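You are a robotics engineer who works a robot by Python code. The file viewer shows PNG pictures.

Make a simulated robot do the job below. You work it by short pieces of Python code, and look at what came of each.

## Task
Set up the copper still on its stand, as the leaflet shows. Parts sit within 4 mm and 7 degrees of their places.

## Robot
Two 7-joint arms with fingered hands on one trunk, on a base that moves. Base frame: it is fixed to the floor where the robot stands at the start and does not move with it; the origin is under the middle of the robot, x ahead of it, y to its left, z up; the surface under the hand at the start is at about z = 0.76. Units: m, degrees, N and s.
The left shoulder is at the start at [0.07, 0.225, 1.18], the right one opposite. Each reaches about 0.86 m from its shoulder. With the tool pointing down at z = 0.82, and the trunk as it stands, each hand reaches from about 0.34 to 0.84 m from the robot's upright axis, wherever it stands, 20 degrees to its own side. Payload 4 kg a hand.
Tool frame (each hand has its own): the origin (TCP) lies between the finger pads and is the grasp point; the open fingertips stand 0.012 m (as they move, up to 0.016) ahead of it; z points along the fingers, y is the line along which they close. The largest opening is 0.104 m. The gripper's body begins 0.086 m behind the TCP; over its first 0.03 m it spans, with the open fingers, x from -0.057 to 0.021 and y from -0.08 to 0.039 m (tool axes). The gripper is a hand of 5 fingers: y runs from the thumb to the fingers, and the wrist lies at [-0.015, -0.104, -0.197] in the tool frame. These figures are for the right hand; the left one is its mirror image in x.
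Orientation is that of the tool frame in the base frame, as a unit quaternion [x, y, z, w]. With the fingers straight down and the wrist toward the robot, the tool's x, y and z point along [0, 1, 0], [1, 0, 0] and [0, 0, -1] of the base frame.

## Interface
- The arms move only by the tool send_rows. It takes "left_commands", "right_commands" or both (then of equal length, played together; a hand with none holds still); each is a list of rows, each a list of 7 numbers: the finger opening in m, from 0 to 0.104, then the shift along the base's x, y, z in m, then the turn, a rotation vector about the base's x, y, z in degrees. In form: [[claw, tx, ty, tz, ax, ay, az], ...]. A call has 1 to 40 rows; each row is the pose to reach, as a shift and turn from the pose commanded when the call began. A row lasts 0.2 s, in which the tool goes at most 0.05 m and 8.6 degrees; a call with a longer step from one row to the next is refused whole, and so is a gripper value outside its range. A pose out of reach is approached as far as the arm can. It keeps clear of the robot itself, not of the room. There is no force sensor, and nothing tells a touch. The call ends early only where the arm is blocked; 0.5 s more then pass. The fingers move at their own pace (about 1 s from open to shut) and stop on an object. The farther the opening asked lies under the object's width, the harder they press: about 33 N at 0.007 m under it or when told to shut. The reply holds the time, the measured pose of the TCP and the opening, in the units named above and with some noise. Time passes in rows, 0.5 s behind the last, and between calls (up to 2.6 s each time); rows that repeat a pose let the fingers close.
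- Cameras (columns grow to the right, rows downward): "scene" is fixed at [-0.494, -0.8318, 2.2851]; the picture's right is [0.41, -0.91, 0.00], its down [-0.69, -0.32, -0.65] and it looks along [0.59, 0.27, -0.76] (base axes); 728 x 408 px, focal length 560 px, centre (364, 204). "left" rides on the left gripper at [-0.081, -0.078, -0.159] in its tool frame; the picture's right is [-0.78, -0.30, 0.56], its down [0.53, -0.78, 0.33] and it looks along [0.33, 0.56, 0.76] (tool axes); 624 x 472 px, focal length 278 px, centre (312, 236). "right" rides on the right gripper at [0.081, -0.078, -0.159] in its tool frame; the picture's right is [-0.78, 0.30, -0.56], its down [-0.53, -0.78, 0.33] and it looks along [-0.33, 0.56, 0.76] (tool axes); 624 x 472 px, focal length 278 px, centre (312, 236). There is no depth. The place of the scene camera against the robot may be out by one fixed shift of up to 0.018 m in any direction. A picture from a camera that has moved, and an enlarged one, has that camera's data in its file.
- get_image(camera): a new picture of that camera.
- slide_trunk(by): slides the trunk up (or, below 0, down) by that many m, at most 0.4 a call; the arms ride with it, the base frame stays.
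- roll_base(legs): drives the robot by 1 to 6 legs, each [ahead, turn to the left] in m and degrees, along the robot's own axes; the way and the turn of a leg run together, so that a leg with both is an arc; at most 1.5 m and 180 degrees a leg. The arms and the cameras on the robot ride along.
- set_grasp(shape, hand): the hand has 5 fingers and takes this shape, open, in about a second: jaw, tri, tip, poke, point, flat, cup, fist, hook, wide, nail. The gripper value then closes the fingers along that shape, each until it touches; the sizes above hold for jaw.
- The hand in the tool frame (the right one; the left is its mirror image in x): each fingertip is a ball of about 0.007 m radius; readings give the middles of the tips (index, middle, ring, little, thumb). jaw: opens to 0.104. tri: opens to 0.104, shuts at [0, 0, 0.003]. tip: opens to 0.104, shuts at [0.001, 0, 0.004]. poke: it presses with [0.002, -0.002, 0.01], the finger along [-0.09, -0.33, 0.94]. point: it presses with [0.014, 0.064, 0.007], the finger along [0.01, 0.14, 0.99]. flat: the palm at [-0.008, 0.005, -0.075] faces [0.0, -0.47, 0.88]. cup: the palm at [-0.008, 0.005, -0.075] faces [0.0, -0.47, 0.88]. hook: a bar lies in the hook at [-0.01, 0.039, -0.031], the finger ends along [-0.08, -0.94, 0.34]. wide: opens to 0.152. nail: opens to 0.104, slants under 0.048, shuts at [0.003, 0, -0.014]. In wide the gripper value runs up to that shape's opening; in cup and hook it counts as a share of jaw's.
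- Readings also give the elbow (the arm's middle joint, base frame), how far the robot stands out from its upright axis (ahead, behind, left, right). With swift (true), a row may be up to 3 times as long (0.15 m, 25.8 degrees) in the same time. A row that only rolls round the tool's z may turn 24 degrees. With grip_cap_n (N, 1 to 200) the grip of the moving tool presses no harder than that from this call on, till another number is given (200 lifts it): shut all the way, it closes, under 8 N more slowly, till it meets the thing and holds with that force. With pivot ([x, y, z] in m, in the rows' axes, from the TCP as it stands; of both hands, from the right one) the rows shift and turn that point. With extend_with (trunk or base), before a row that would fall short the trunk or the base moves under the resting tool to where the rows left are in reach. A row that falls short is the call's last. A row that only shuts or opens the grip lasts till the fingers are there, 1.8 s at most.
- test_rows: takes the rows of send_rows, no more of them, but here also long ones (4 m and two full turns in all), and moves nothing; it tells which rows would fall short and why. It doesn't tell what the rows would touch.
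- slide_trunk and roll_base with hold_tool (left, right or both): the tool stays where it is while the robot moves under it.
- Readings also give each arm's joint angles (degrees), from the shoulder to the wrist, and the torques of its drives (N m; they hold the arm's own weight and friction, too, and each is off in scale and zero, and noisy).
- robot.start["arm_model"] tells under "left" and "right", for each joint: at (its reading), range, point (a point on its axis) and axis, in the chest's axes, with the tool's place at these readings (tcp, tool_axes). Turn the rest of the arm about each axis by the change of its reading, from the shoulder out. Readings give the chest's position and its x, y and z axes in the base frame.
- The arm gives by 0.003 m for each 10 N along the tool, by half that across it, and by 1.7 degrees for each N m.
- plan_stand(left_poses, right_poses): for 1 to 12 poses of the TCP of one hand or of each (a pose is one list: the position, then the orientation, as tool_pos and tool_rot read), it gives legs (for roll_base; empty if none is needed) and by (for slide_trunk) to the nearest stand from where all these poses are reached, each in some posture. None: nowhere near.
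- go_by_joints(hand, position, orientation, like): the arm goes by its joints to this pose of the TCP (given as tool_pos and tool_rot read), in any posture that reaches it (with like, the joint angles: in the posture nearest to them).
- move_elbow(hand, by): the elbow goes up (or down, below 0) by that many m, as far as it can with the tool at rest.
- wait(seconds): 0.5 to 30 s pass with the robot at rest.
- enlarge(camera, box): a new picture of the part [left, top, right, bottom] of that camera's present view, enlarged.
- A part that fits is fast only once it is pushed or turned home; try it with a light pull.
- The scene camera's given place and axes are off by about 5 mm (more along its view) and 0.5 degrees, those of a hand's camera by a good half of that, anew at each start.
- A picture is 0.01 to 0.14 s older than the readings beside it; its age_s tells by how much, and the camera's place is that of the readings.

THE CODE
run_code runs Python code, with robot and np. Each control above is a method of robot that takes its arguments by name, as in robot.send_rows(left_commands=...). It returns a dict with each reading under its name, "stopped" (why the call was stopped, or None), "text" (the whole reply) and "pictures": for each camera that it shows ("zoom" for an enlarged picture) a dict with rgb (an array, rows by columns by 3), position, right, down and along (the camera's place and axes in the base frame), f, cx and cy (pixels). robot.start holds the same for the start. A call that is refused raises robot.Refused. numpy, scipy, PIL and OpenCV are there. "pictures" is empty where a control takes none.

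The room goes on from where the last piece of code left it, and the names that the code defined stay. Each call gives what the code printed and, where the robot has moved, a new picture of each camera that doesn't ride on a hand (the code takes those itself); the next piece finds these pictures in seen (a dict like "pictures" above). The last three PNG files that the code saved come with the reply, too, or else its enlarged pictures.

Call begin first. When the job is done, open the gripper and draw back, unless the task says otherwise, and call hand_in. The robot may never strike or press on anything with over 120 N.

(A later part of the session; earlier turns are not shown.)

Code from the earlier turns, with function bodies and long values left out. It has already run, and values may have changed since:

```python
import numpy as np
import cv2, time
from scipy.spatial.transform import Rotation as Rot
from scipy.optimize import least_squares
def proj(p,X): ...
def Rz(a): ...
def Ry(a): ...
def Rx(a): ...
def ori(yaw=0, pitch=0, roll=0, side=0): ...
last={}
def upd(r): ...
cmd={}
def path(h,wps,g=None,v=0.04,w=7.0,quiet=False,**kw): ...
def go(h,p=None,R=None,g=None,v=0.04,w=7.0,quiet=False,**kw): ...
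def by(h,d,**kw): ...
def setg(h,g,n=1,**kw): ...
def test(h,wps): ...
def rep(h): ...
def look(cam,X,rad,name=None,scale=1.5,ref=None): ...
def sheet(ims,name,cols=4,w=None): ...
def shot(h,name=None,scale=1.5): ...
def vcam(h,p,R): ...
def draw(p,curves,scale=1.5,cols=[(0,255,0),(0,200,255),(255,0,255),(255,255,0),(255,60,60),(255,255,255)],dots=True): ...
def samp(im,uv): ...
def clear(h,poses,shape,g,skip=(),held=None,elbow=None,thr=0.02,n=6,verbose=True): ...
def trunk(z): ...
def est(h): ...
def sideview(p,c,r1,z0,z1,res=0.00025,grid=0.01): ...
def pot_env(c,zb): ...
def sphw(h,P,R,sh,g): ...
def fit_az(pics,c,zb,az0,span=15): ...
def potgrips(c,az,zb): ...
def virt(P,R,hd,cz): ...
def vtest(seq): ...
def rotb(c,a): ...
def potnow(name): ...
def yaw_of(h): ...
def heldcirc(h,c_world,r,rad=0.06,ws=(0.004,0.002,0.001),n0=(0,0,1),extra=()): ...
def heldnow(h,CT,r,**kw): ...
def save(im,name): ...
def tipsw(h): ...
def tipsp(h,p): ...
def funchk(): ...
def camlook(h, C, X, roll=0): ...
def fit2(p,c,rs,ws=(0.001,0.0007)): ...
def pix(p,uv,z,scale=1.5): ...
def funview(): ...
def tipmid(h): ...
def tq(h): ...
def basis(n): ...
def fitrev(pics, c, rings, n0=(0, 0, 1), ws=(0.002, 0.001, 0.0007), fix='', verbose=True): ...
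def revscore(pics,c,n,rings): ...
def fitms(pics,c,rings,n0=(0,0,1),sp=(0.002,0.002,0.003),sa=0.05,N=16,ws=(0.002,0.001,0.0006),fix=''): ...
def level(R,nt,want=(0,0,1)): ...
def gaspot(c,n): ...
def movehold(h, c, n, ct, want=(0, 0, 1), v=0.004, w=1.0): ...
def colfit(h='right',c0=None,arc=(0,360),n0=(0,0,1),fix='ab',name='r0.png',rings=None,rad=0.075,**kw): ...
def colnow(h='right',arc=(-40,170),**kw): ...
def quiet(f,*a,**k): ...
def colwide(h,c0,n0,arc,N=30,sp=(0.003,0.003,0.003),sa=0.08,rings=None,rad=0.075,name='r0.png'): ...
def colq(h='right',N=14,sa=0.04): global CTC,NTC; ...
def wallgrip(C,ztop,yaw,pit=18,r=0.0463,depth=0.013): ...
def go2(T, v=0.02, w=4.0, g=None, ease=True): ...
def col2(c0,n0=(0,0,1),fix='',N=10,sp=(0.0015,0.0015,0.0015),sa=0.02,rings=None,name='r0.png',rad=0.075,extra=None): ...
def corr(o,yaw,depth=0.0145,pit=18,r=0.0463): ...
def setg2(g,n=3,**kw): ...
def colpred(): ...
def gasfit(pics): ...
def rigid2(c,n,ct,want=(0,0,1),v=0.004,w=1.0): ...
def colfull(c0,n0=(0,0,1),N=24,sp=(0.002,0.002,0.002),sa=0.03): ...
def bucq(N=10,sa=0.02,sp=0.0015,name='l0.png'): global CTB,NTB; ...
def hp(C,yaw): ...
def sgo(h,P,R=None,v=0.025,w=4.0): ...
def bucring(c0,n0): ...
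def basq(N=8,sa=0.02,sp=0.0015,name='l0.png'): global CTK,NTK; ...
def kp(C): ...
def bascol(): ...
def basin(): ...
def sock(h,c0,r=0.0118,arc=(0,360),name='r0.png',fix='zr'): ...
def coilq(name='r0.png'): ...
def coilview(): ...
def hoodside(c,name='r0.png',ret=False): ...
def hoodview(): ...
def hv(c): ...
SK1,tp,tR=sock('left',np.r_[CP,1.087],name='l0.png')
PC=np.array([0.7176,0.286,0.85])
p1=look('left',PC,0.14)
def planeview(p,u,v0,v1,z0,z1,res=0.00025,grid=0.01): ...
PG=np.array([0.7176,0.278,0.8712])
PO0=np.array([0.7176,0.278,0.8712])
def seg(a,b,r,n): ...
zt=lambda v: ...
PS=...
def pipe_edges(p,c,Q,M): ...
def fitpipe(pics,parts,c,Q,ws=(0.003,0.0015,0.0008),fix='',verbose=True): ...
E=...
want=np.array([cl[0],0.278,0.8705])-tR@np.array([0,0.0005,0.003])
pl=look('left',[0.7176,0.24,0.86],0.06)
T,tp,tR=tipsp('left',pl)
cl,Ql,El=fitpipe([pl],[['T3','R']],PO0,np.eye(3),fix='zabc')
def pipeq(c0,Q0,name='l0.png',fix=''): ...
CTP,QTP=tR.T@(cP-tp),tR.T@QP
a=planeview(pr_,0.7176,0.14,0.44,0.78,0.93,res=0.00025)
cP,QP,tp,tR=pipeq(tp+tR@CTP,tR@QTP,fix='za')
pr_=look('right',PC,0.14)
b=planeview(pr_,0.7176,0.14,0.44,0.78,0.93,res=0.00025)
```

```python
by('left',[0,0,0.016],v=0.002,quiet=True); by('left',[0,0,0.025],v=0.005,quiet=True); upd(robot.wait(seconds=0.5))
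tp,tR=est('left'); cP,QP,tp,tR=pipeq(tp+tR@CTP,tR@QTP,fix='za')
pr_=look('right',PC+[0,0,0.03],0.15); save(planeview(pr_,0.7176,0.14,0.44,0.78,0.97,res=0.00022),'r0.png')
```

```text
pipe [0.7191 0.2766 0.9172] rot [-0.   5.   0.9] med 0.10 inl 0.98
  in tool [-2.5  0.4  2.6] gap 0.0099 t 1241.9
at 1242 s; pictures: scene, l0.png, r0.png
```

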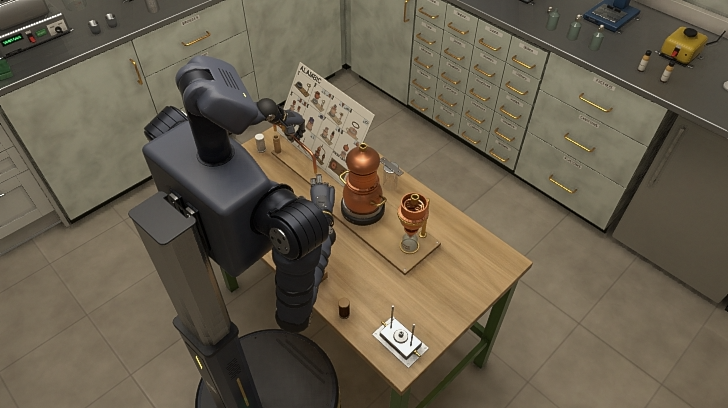

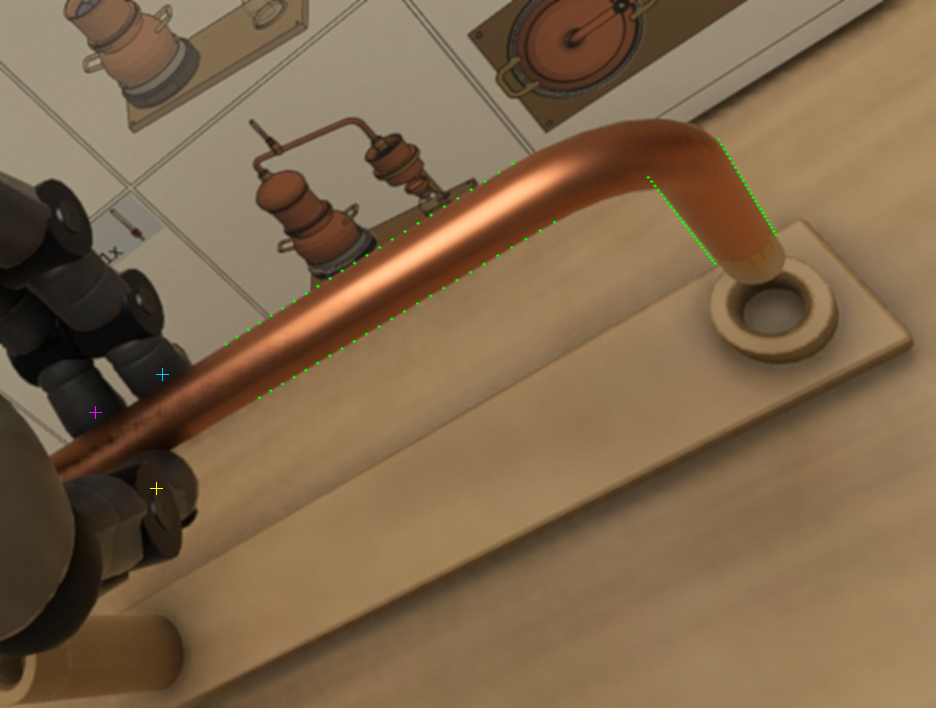

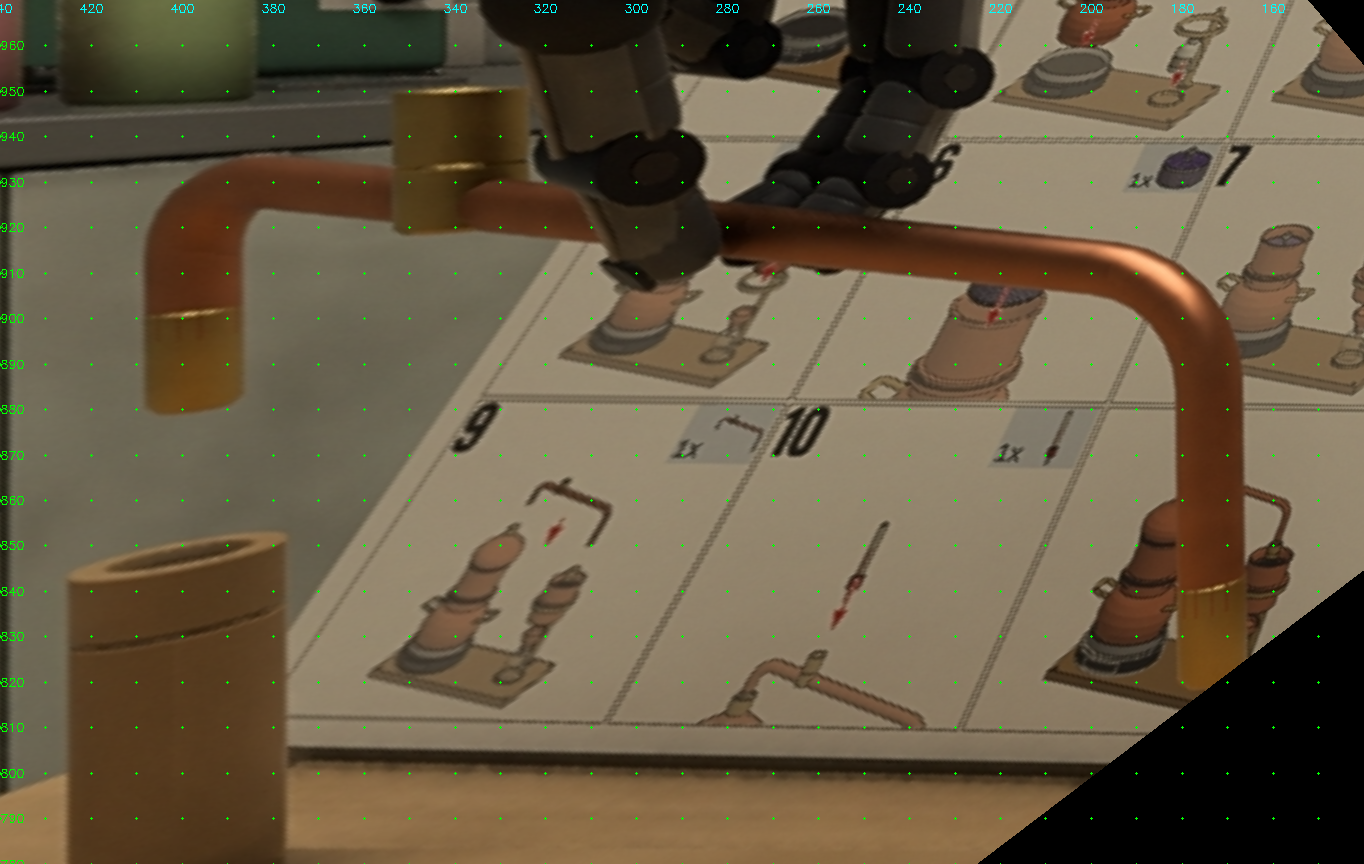

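```python
import inspect
print(PS.keys(), CTP, QTP)
rep('left'); rep('right')
```

```text
dict_keys(['L', 'Lf', 'T1', 'P', 'T2', 'Tm', 'T3', 'R', 'Rf']) [-0.002   0.0001  0.0027] [[-0.0153  0.9915  0.1293]
 [ 0.9996  0.018  -0.0199]
 [-0.022   0.1289 -0.9914]]
left pos [0.7193 0.2789 0.92  ] err mm [ 1.6 -0.  -1.9] rot err [0.3 0.2 0.3] gap 0.0099 J [18.7, 45.2, -27.8, 90.2, 29.5, -55.3, 19.5] elb [0.3126 0.3348 1.1413]
right pos [0.6028 0.0205 0.9303] err mm [2.8 0.5 0.3] rot err [0.2 0.4 0.4] gap 0.0399 J [-9.4, -0.9, -30.3, 89.6, 107.3, -17.6, -113.8] elb [ 0.2256 -0.3288  1.0315]
at 1242 s; pictures: none, as the robot has not moved
```

```python
pr=shot('right','r0.png'); pl=shot('left','l0.png')
print(pr['position'],pl['position'])
```

```text
[ 0.4245 -0.0636  0.9692] [0.6426 0.182  1.0655]
at 1242 s; pictures: r0.png, l0.png
```

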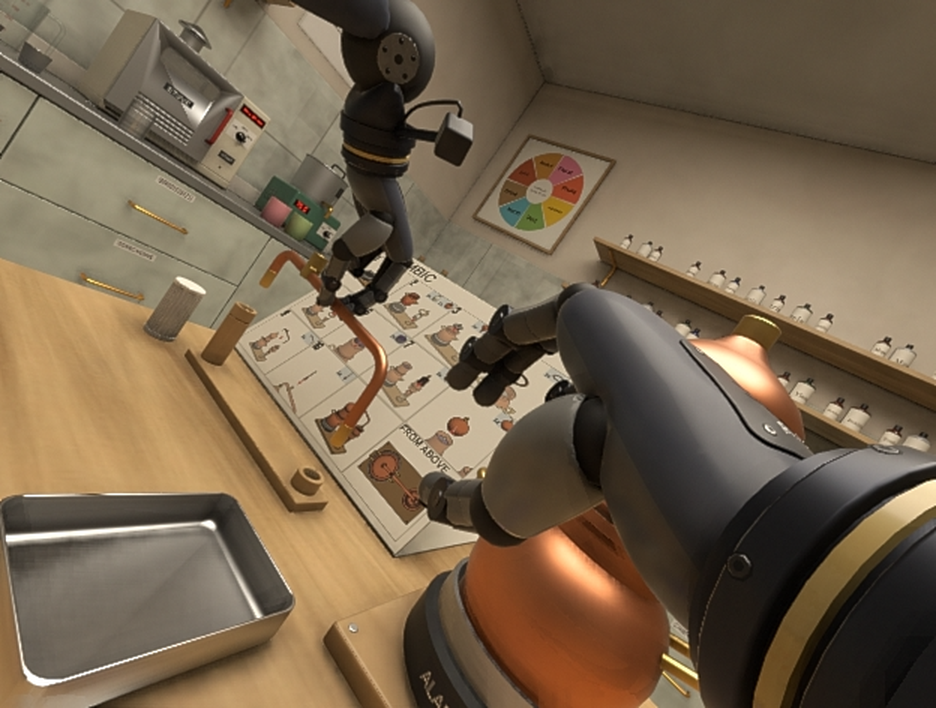

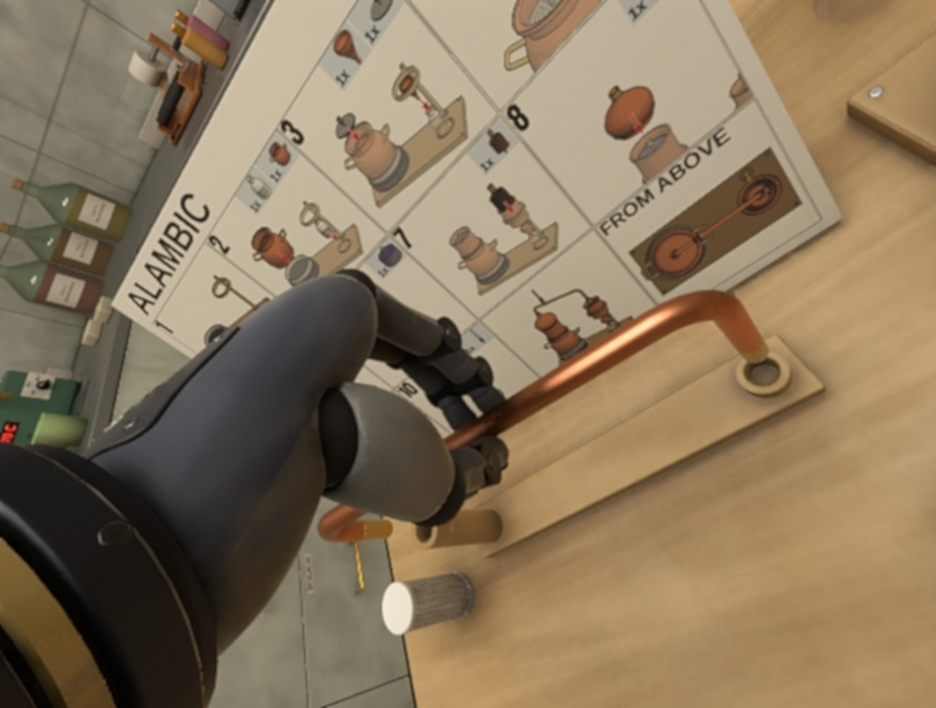

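```python
c0=np.array([0.719,0.2766,0.917])
pr=look('right',c0+[0,0,-0.02],0.115); pl=look('left',c0+[0,-0.045,-0.02],0.07)
for a in (0,3,6):
    Q0=Rz(0.9)@Ry(a)
    c,Q,E=fitpipe([pr,pl],[['L','Lf','T1','P','T3','R','Rf'],['T3','R']],c0,Q0)
    c2,Q2,E2=fitpipe([pr],[['L','Lf','T1','P','T3','R','Rf']],c0,Q0,fix='x')
save(draw(pr,[E[0]]),'r0.png'); save(draw(pl,[E[1]]),'l0.png')
```

```text
pipe [0.7181 0.2778 0.9193] rot [-1.2  1.6 -0.2] med 0.14 inl 0.93
pipe [0.719  0.2796 0.9192] rot [-1.1  0.4 -0.2] med 0.10 inl 0.99
pipe [0.7182 0.2777 0.9193] rot [-1.2  1.9 -0.2] med 0.14 inl 0.93
pipe [0.719  0.2796 0.9193] rot [-1.1  0.4 -0.2] med 0.10 inl 0.97
pipe [0.7182 0.2777 0.9193] rot [-1.2  2.  -0.2] med 0.14 inl 0.93
pipe [0.719  0.2796 0.9192] rot [-1.1  0.3 -0.2] med 0.10 inl 0.98
at 1242 s; pictures: r0.png, l0.png
```

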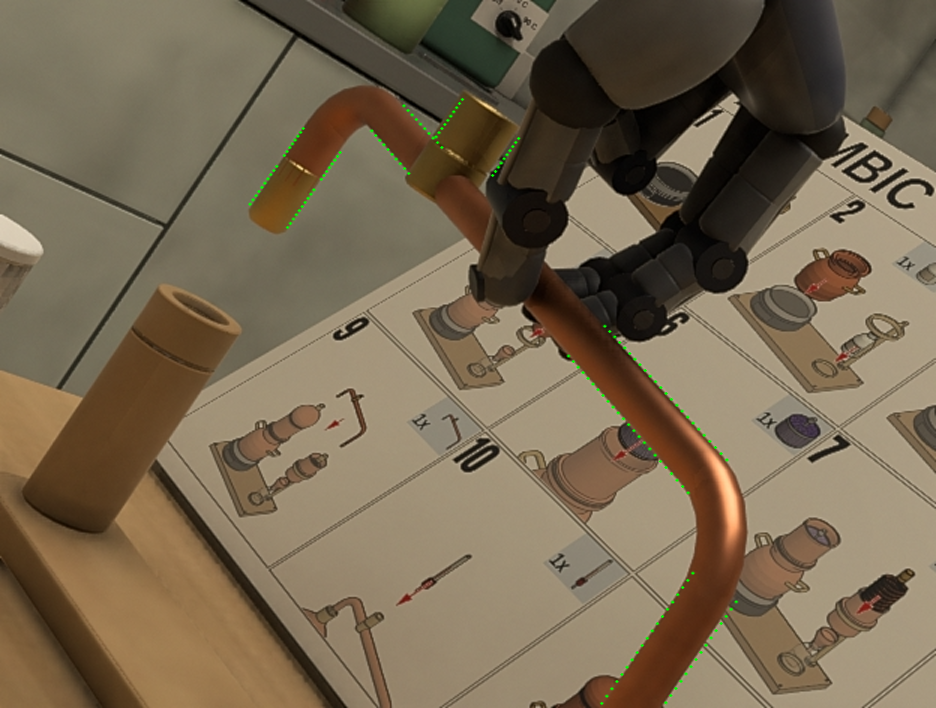

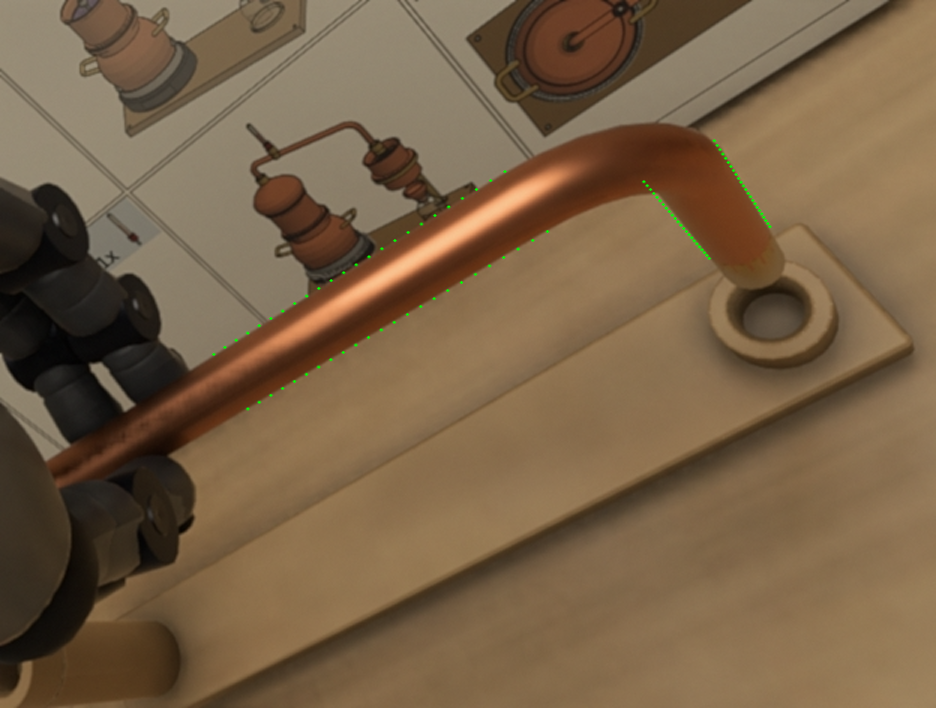

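```python
wp=[(np.array([0.55,-0.02,0.98]),ori(50,52)),(np.array([0.53,-0.24,1.0]),ori(38,55))]
o=clear('right',[cmd['right']]+wp,'tri',0.04,thr=0.04)
r=test('right',wp)
```

```text
clear: free
every row is in reach
right fingertips at the last pose, as now bent (base frame): [[0.423, -0.401, 1.021], [0.428, -0.418, 1.021], [0.367, -0.454, 1.026], [0.365, -0.466, 1.029], [0.394, -0.419, 0.975]]
at 1242 s; pictures: scene
```

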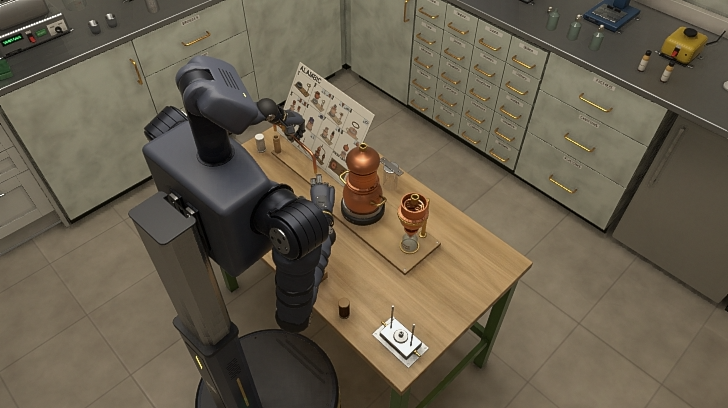

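```python
path('right',wp,v=0.03,w=5)
tp,tR=est('left')
cP=np.array([0.7182,0.2777,0.9193]); QP=Rot.from_rotvec(np.radians([-1.2,1.0,-0.2])).as_matrix()
CTP=tR.T@(cP-tp); QTP=tR.T@QP; print(CTP)
def pipenow():
    tp,tR=est('left'); return tp+tR@CTP,tR@QTP
sgo('left',cmd['left'][0]+[-0.01,0,0.05],v=0.012)
sgo('left',cmd['left'][0]+[-0.06,0,0.07],v=0.018)
c,Q=pipenow(); print(c); pipeq(c,Q,fix='za'); rep('left')
```

```text
right pos [ 0.5305 -0.2377  1.0012] err mm [0.5 2.3 1.2] rot err [0.1 0.2 0.1] gap 0.0399 J [-41.5, 13.3, 1.0, 120.7, 124.1, -31.3, -115.4] elb [ 0.0706 -0.4344  1.106 ]
[-0.0014 -0.0005  0.0012]
[0.6471 0.2761 1.04  ]
pipe [0.6473 0.2757 1.04  ] rot [-1.2 -1.5  0.5] med 0.09 inl 0.99
  in tool [-1.9 -0.3  1.1] gap 0.0099 t 1248.3
left pos [0.6471 0.2774 1.0411] err mm [-0.6 -1.5 -0.8] rot err [0.3 0.2 0.3] gap 0.0099 J [10.5, 62.7, -17.5, 116.7, 39.5, -67.8, 29.1] elb [0.2625 0.3982 1.211 ]
at 1248 s; pictures: scene, l0.png
```

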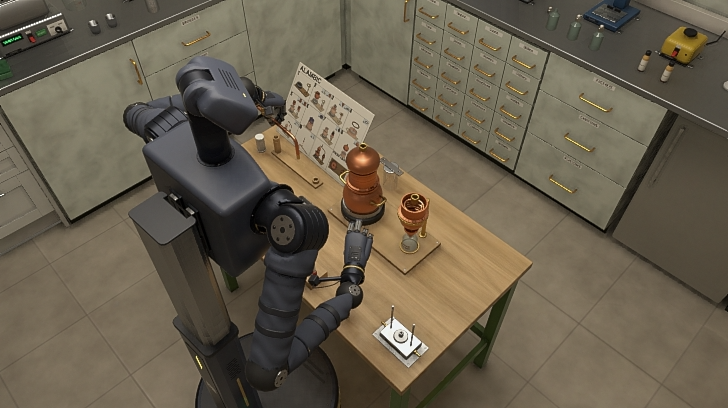

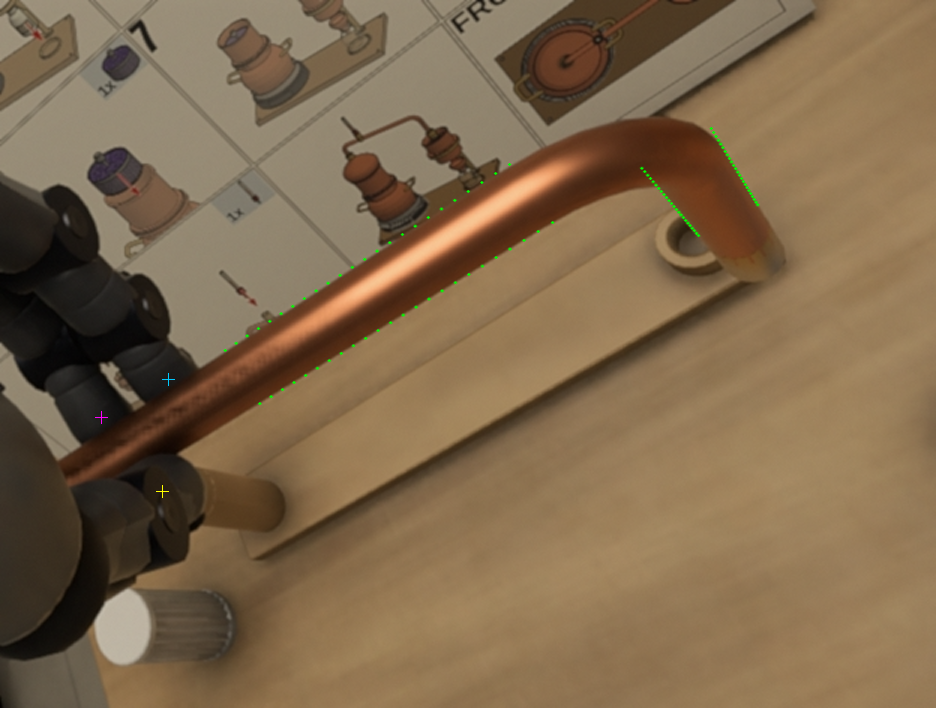

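```python
trunk(1.44)
rep('left'); rep('right')
Rp=cmd['left'][1]
wl=[(np.array([0.65,0.15,1.142]),Rp),(np.array([0.65,0.0,1.142]),Rp),(np.array([0.65,-0.166,1.142]),Rp),(np.array([0.746,-0.166,1.142]),Rp),(np.array([0.746,-0.166,1.11]),Rp)]
r=test('left',wl)
M=np.vstack([PS[k] for k in PS]); held=np.c_[CTP+M[:,:3]@QTP.T,M[:,6]]
o=clear('left',[cmd['left']]+wl[:4],'tri',0.01,skip=('pipe',),held=held,thr=0.035)
c,Q=pipenow(); print(c); pipeq(c,Q,fix='za')
```

```text
trunk [ 0.1775 -0.1233  1.4393] None
left pos [0.6481 0.2772 1.121 ] err mm [0. 0. 0.] rot err [0. 0. 0.] gap 0.0099 J [10.8, 62.8, -17.7, 116.6, 39.8, -67.8, 29.2] elb [0.2633 0.3957 1.291 ]
right pos [ 0.5312 -0.2366  1.0807] err mm [0. 0. 0.] rot err [0. 0. 0.] gap 0.0399 J [-41.5, 13.9, 0.6, 121.1, 124.4, -30.5, -115.6] elb [ 0.0693 -0.4357  1.1862]
every row is in reach
left fingertips at the last pose, as now bent (base frame): [[0.641, -0.436, 1.106], [0.647, -0.42, 1.109], [0.637, -0.408, 1.178], [0.639, -0.396, 1.185], [0.623, -0.421, 1.109]]
clear: coil 15mm @1.00 [-119   -3   80], hood 11mm @0.98 [113   0  52]
[0.6482 0.2763 1.1202]
pipe [0.6485 0.2759 1.1202] rot [-1.2  0.5  0.4] med 0.10 inl 0.96
  in tool [-1.9 -0.2  1.1] gap 0.0099 t 1249.9
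at 1250 s; pictures: scene, l0.png
```

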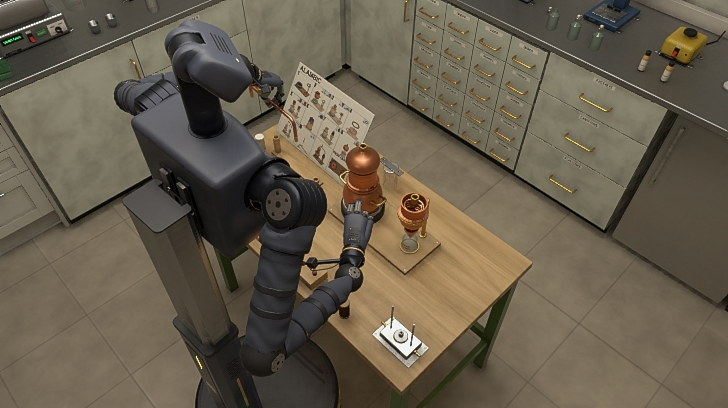

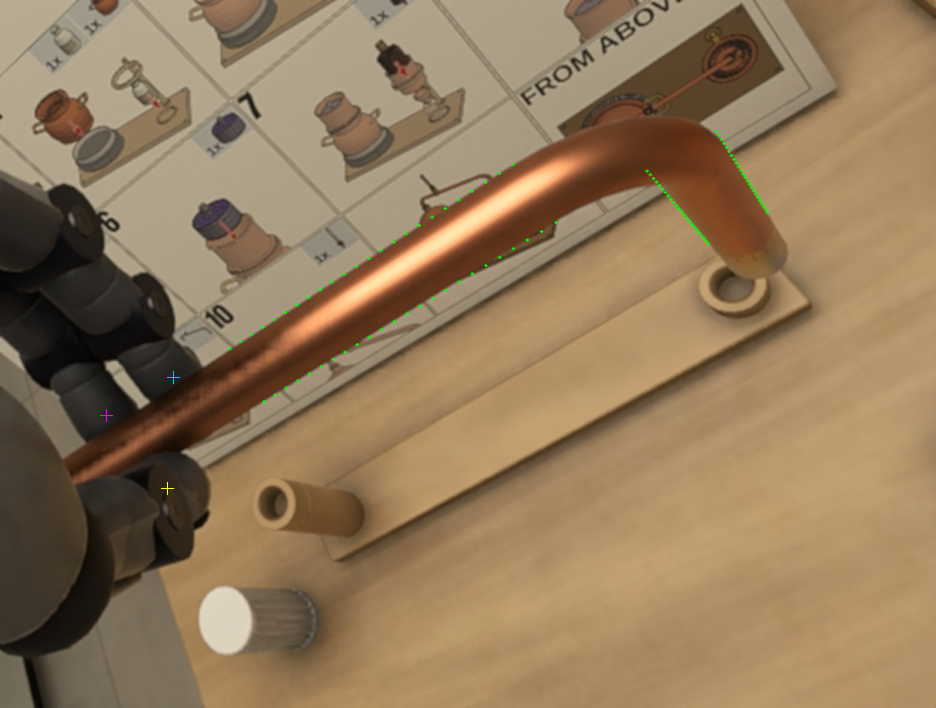

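```python
go('right',(0.53,-0.26,1.01),ori(38,55),v=0.03)
sgo('left',(0.65,0.10,1.145),v=0.02)
c,Q=pipenow(); pipeq(c,Q,fix='za')
sgo('left',(0.65,-0.166,1.145),v=0.02)
c,Q=pipenow(); pipeq(c,Q,fix='za'); rep('left')
pr=shot('right','r0.png')
```

```text
right pos [ 0.5264 -0.2607  1.0102] err mm [-3.6 -0.7  0.2] rot err [ 0.3 -0.1 -0.1] gap 0.0399 J [-37.6, 8.8, 5.3, 105.0, 129.4, -43.8, -125.1] elb [ 0.0822 -0.411   1.1699]
pipe [0.65   0.0995 1.1452] rot [-1.2 -8.2 -0.1] med 0.13 inl 0.93
  in tool [-1.1 -0.4  1.2] gap 0.0107 t 1254.3
pipe [ 0.6478 -0.1652  1.1448] rot [-1.2  9.2  0.8] med 0.14 inl 0.93
  in tool [-0.6 -1.1  1.3] gap 0.0092 t 1258.7
left pos [ 0.6488 -0.165   1.1467] err mm [-1.2  1.   1.7] rot err [0. 0. 0.] gap 0.0092 J [43.1, -1.5, -63.2, 102.8, 2.9, -110.2, 56.7] elb [0.4639 0.0933 1.2079]
at 1259 s; pictures: scene, l0.png, r0.png
```

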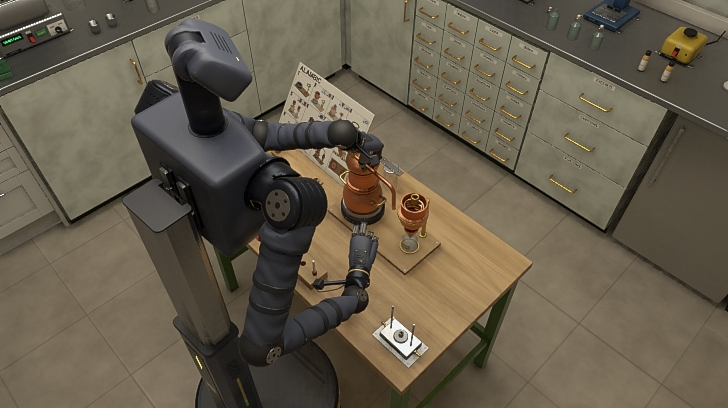

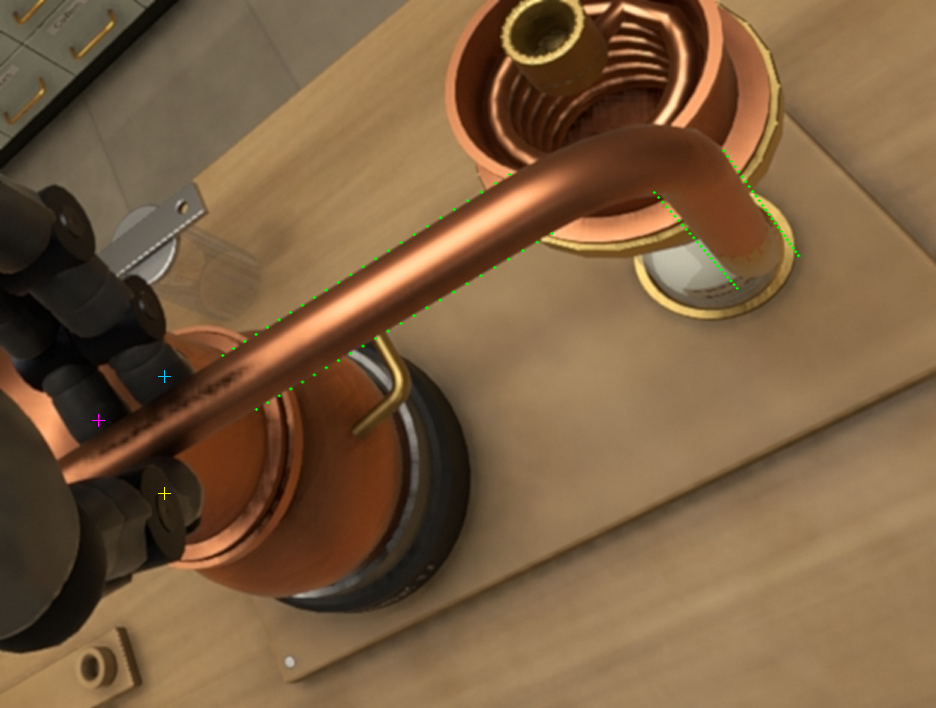

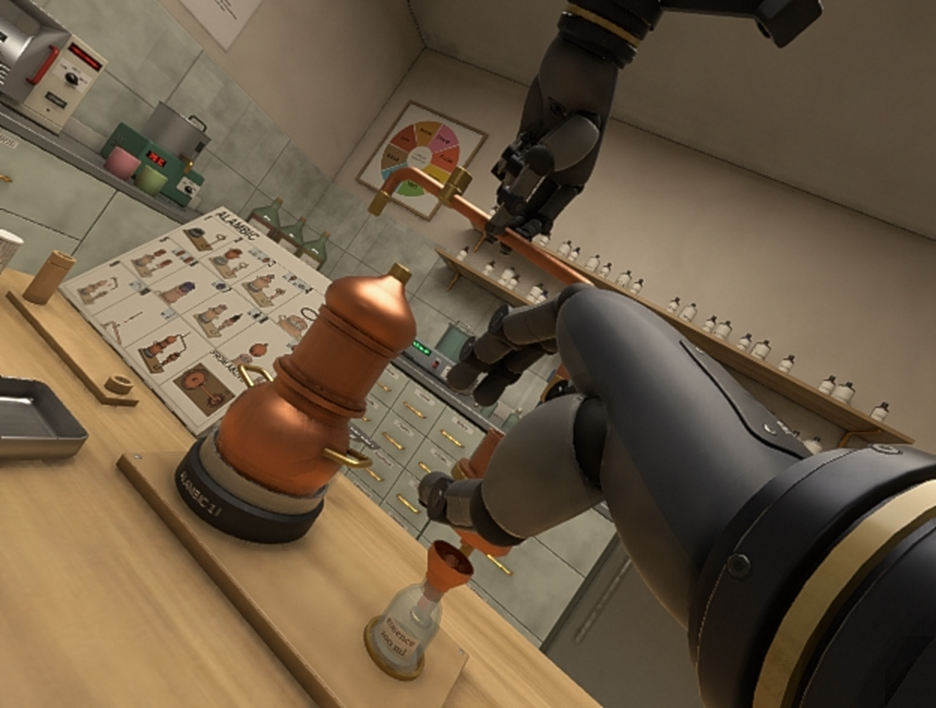

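```python
SK2=np.array([0.7470,-0.2706,1.026]); print(SK1)
pts=np.array([SK1,SK2,SK2+[0,0,0.04],[0.746,-0.166,1.14]])
for P,R,nm in [((0.56,-0.38,1.0),ori(20,55),'a'),((0.58,-0.38,1.0),ori(25,50),'b'),((0.6,-0.40,1.02),ori(30,50),'c'),((0.66,-0.45,1.03),ori(50,55),'d'),((0.68,-0.43,1.03),ori(66,55),'V2'),((0.72,-0.47,1.03),ori(66,55),'e'),((0.58,-0.30,1.0),ori(10,50),'f'),((0.60,-0.32,1.0),ori(5,50),'g'),((0.76,-0.46,1.03),ori(70,55),'h')]:
    vc=vcam('right',np.array(P),R); d=SK2-vc['position']; d1=SK1-vc['position']
    print(nm,np.round(proj(vc,pts)*1.5).astype(int).tolist(),'az2 %.0f az1 %.0f'%(np.degrees(np.arctan2(d[1],d[0])),np.degrees(np.arctan2(d1[1],d1[0]))),'cam',np.round(vc['position'],3))
```

```text
[ 0.7438 -0.0466  1.087 ]
a [[220, 118], [382, 308], [407, 273], [359, 144]] az2 14 az1 40 cam [ 0.361 -0.364  1.029]
b [[252, 107], [405, 300], [431, 264], [386, 130]] az2 17 az1 43 cam [ 0.384 -0.38   1.044]
c [[242, 128], [383, 313], [409, 276], [368, 144]] az2 23 az1 48 cam [ 0.404 -0.417  1.064]
d [[271, 198], [355, 332], [381, 294], [359, 191]] az2 45 az1 62 cam [ 0.48  -0.536  1.059]
V2 [[345, 252], [401, 364], [428, 325], [416, 234]] az2 53 az1 68 cam [ 0.531 -0.562  1.059]
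e [[308, 227], [348, 327], [374, 289], [372, 204]] az2 62 az1 73 cam [ 0.571 -0.602  1.059]
f [[238, 84], [435, 324], [463, 286], [411, 130]] az2 -3 az1 30 cam [ 0.39  -0.249  1.044]
g [[162, 16], [402, 302], [432, 260], [371, 82]] az2 -3 az1 32 cam [ 0.415 -0.253  1.044]
h [[303, 222], [326, 315], [354, 274], [362, 192]] az2 69 az1 77 cam [ 0.62  -0.602  1.059]
at 1259 s; pictures: none, as the robot has not moved
```

```python
VA=(np.array([0.58,-0.38,1.01]),ori(20,55)); VE=(np.array([0.72,-0.47,1.03]),ori(66,55))
o=clear('right',[cmd['right'],VA,(np.array([0.64,-0.45,1.03]),ori(45,55)),VE],'tri',0.04,thr=0.04)
r=test('right',[VA,(np.array([0.64,-0.45,1.03]),ori(45,55)),VE])
if 'every row' in r['text']:
    go('right',*VA,v=0.03,w=5)
    pr=shot('right','r0.png')
    c,Q=pipenow(); print(c)
    pr=look('right',c+[0,0,-0.03],0.125)
    c2,Q2,E2=fitpipe([pr],[['L','Lf','T1','P','T2','T3','R','Rf']],c,Q,fix='')
    save(draw(pr,[E2[0]]),'r1.png')
```

```text
clear: free
every row is in reach
right fingertips at the last pose, as now bent (base frame): [[0.506, -0.68, 1.051], [0.519, -0.693, 1.051], [0.481, -0.753, 1.057], [0.485, -0.765, 1.059], [0.489, -0.71, 1.005]]
right pos [ 0.5816 -0.3788  1.0106] err mm [1.6 1.2 0.6] rot err [ 0.3 -0.1  0.3] gap 0.0399 J [-33.2, 6.8, 17.4, 100.5, 135.7, -39.3, -124.7] elb [ 0.1033 -0.3995  1.156 ]
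[ 0.6483 -0.1662  1.145 ]
pipe [ 0.652  -0.1634  1.1457] rot [-2.1 -0.6  0.4] med 0.09 inl 1.00
at 1260 s; pictures: scene, r0.png, r1.png
```

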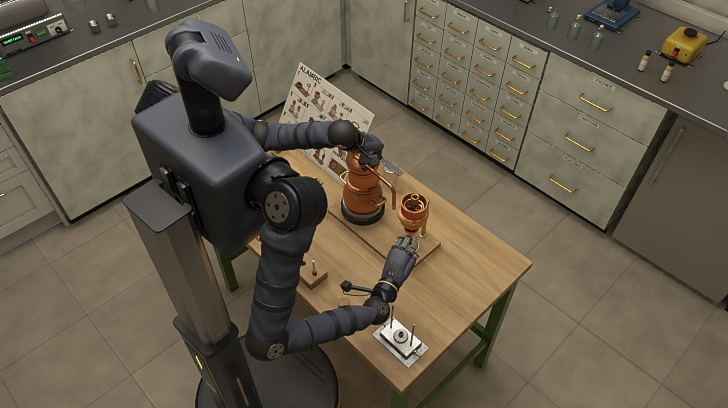

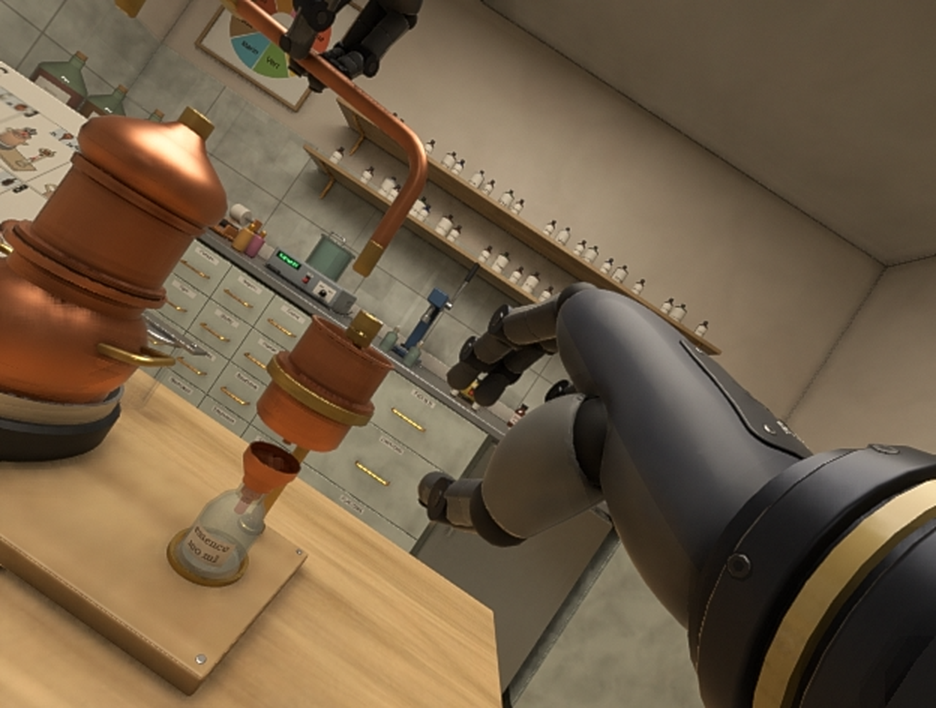

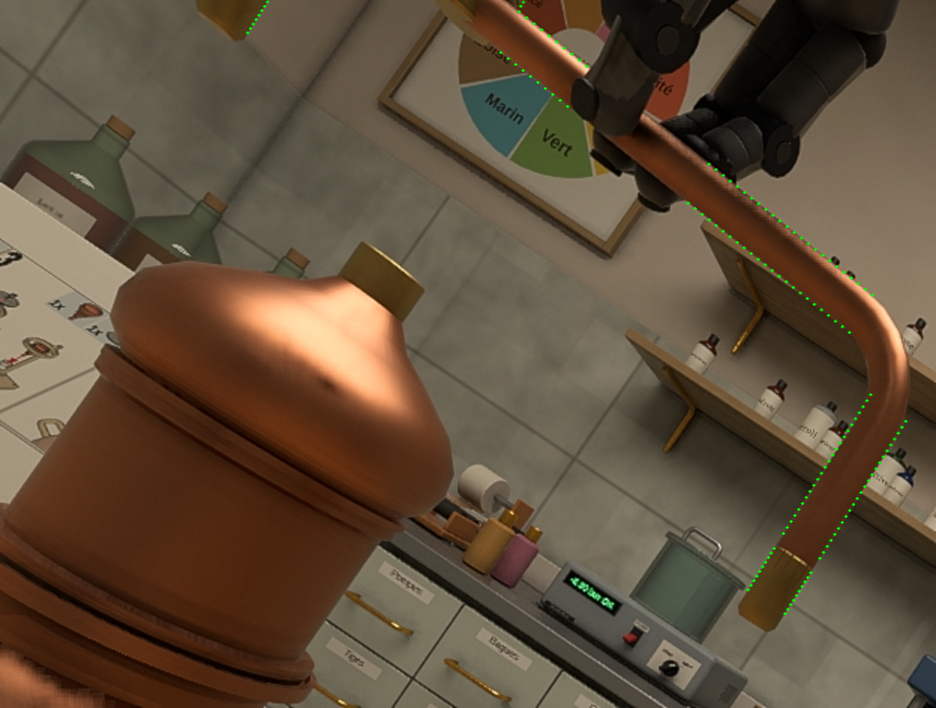

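```python
Rp=Rx(2.0)@cmd['left'][1]
sgo('left',cmd['left'][0],Rp,v=0.005,w=1)
tp,tR=est('left'); print(np.degrees(Rot.from_matrix(tR@Rp.T).as_rotvec()))
sgo('left',cmd['left'][0]+[0.096,0,-0.002],v=0.012)
upd(robot.wait(seconds=1.0))
c,Q=pipenow(); print(c); Q=np.eye(3)
pr=look('right',c+[0,0,-0.04],0.125)
c2,Q2,E2=fitpipe([pr],[['L','Lf','T1','P','T2','T3','R','Rf']],c,Q,fix='')
save(draw(pr,[E2[0]]),'r1.png'); pl=shot('left','l0.png'); rep('left')
```

```text
[-0.3065 -0.1307 -0.0895]
[ 0.7448 -0.1661  1.1422]
pipe [ 0.7503 -0.1629  1.1431] rot [ 0.8 -1.1  2. ] med 0.11 inl 1.00
left pos [ 0.7457 -0.1647  1.143 ] err mm [-0.3  1.3  0. ] rot err [-0.3 -0.2 -0. ] gap 0.0081 J [56.8, -1.9, -66.5, 82.4, 14.6, -96.6, 57.4] elb [0.517  0.0936 1.2689]
at 1266 s; pictures: scene, r1.png, l0.png
```

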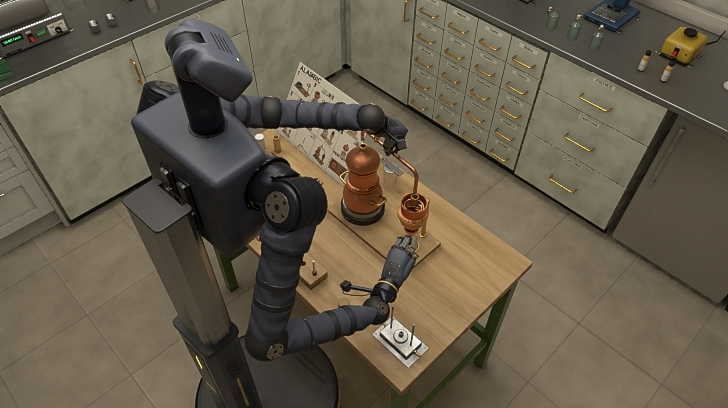

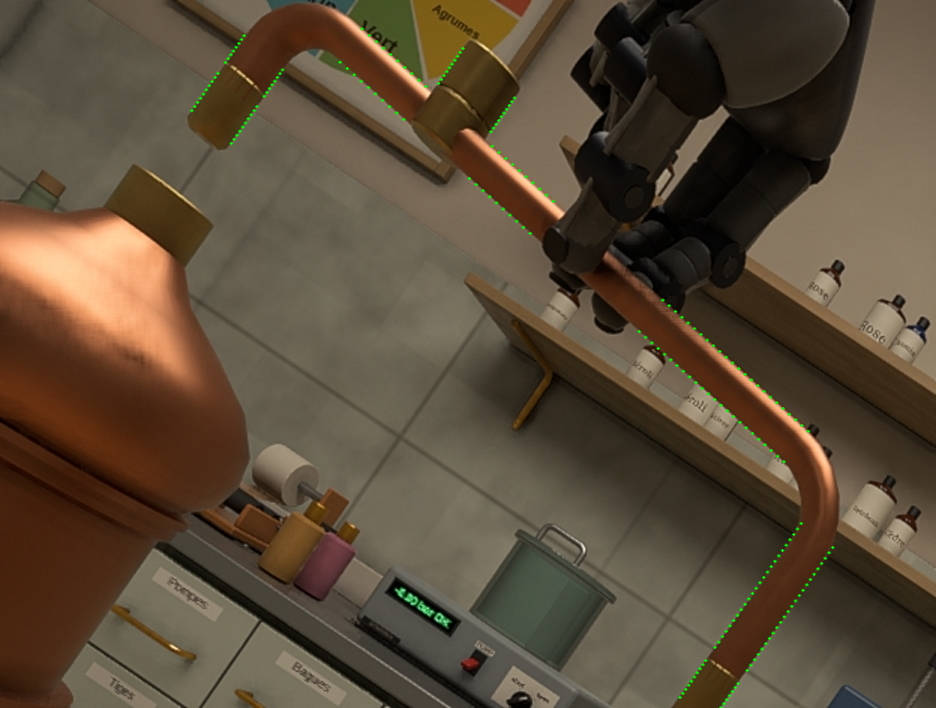

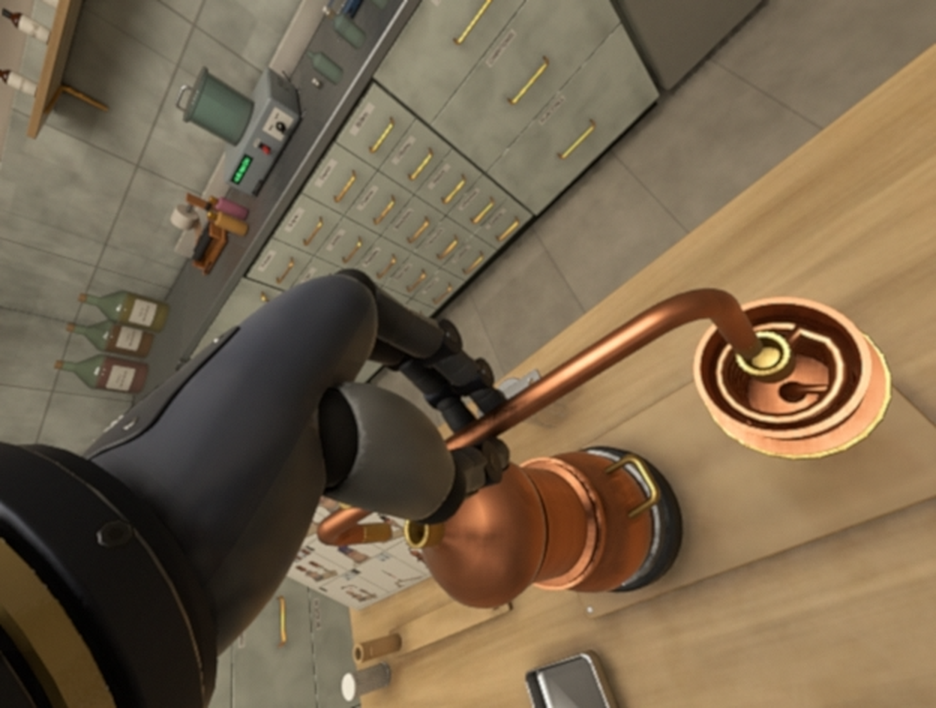

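```python
def latfit(p,c,r,z0,z1,w=0.006,res=0.0001):
    # lateral offset (to the picture's right) of vertical cylinder radius r near c between z0,z1
    d=np.array(c[:2])-p['position'][:2]; d/=np.linalg.norm(d); e=np.array([d[1],-d[0],0])
    rs=np.arange(-r-w,r+w,res); zs=np.linspace(z0,z1,12)
    P=np.array([c[0],c[1],0])+rs[None,:,None]*e+zs[:,None,None]*np.array([0,0,1.])
    im=cv2.GaussianBlur(np.asarray(p['rgb']).astype(np.float32),(0,0),0.8)
    I=samp(im,proj(p,P)); g=np.linalg.norm(np.gradient(I,axis=1),axis=2); g=np.median(g,0)
    best=None
    for rr in np.arange(r-0.0006,r+0.00061,0.0001):
        os_=np.arange(-w+0.0008,w-0.0008,res); s=np.sqrt(np.interp(os_-rr,rs,g)*np.interp(os_+rr,rs,g)); i=s.argmax()
        if best is None or s[i]>best[0]: best=(s[i],os_[i],rr)
    return best[1],best[2],e
def legs(h='right',dz=0.018,name='r0.png'):
    ims=[];out=[]
    for K in (SK1,SK2):
        p=look(h,K+[0,0,0.015],0.035)
        so,sr,e=latfit(p,K,0.0118,K[2]-0.009,K[2]-0.003); lo,lr,_=latfit(p,K,0.006,K[2]+dz+0.004,K[2]+dz+0.014,w=0.009)
        uo,ur,_=latfit(p,K,0.006,K[2]+dz+0.022,K[2]+dz+0.03 if K is SK1 else K[2]+dz+0.06,w=0.009)
        print('sock %.1f (r %.1f) ferrule %.1f (r %.1f) upper %.1f  -> off %.1f along'%(so*1e3,sr*1e3,lo*1e3,lr*1e3,uo*1e3,(lo-so)*1e3),np.round(e[:2],2))
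        ims.append(sideview(p,K,0.025,K[2]-0.02,K[2]+0.055,res=0.00012,grid=0.005)); out.append((lo-so,e[:2]))
    save(np.hstack([i[:min(len(j) for j in ims)] for i in ims]),name); return out
SK1=np.array([0.7445,-0.0466,1.0875])
oA=legs(name='r0.png')
VM=(np.array([0.64,-0.45,1.03]),ori(45,55))
path('right',[VM,VE],v=0.04,w=7); upd(robot.wait(seconds=0.5))
oE=legs(name='r1.png')
for k in (0,1): print('leg',k,'offset mm',np.round(np.linalg.solve(np.array([oA[k][1],oE[k][1]]),[oA[k][0],oE[k][0]])*1000,1))
c,Q=pipenow(); pr=look('right',c+[0,0,-0.04],0.125)
c2,Q2,E2=fitpipe([pr],[['Lf','P','T3','R','Rf']],c,np.eye(3),fix='y')
save(draw(pr,[E2[0]]),'r2.png'); print(last['left_finger_gap'])
```

```text
sock 0.0 (r 12.0) ferrule -2.2 (r 5.9) upper -2.1  -> off -2.2 along [ 0.66 -0.75]
elev -7.963606161082668
sock 0.1 (r 11.9) ferrule -2.7 (r 5.9) upper -2.2  -> off -2.8 along [ 0.25 -0.97]
elev -0.889253089783249
right pos [ 0.718  -0.4725  1.0321] err mm [-2.  -2.5  2.1] rot err [ 0.1 -0.2  0.1] gap 0.0399 J [29.9, 36.5, -6.9, 22.9, 128.6, -98.1, -118.4] elb [ 0.4262 -0.5277  1.2183]
sock -0.8 (r 11.9) ferrule -1.1 (r 5.9) upper -1.7  -> off -0.3 along [ 0.95 -0.3 ]
elev -4.379279729797103
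sock -0.1 (r 12.0) ferrule 1.8 (r 5.9) upper 0.8  -> off 1.9 along [ 0.88 -0.47]
elev 2.530815001008829
leg 0 offset mm [0.8 3.7]
leg 1 offset mm [4.3 4. ]
pipe [ 0.7447 -0.1658  1.1417] rot [-0.4 -1.8  0.9] med 0.09 inl 0.99
0.0088
at 1268 s; pictures: scene, r0.png, r1.png, r2.png
```

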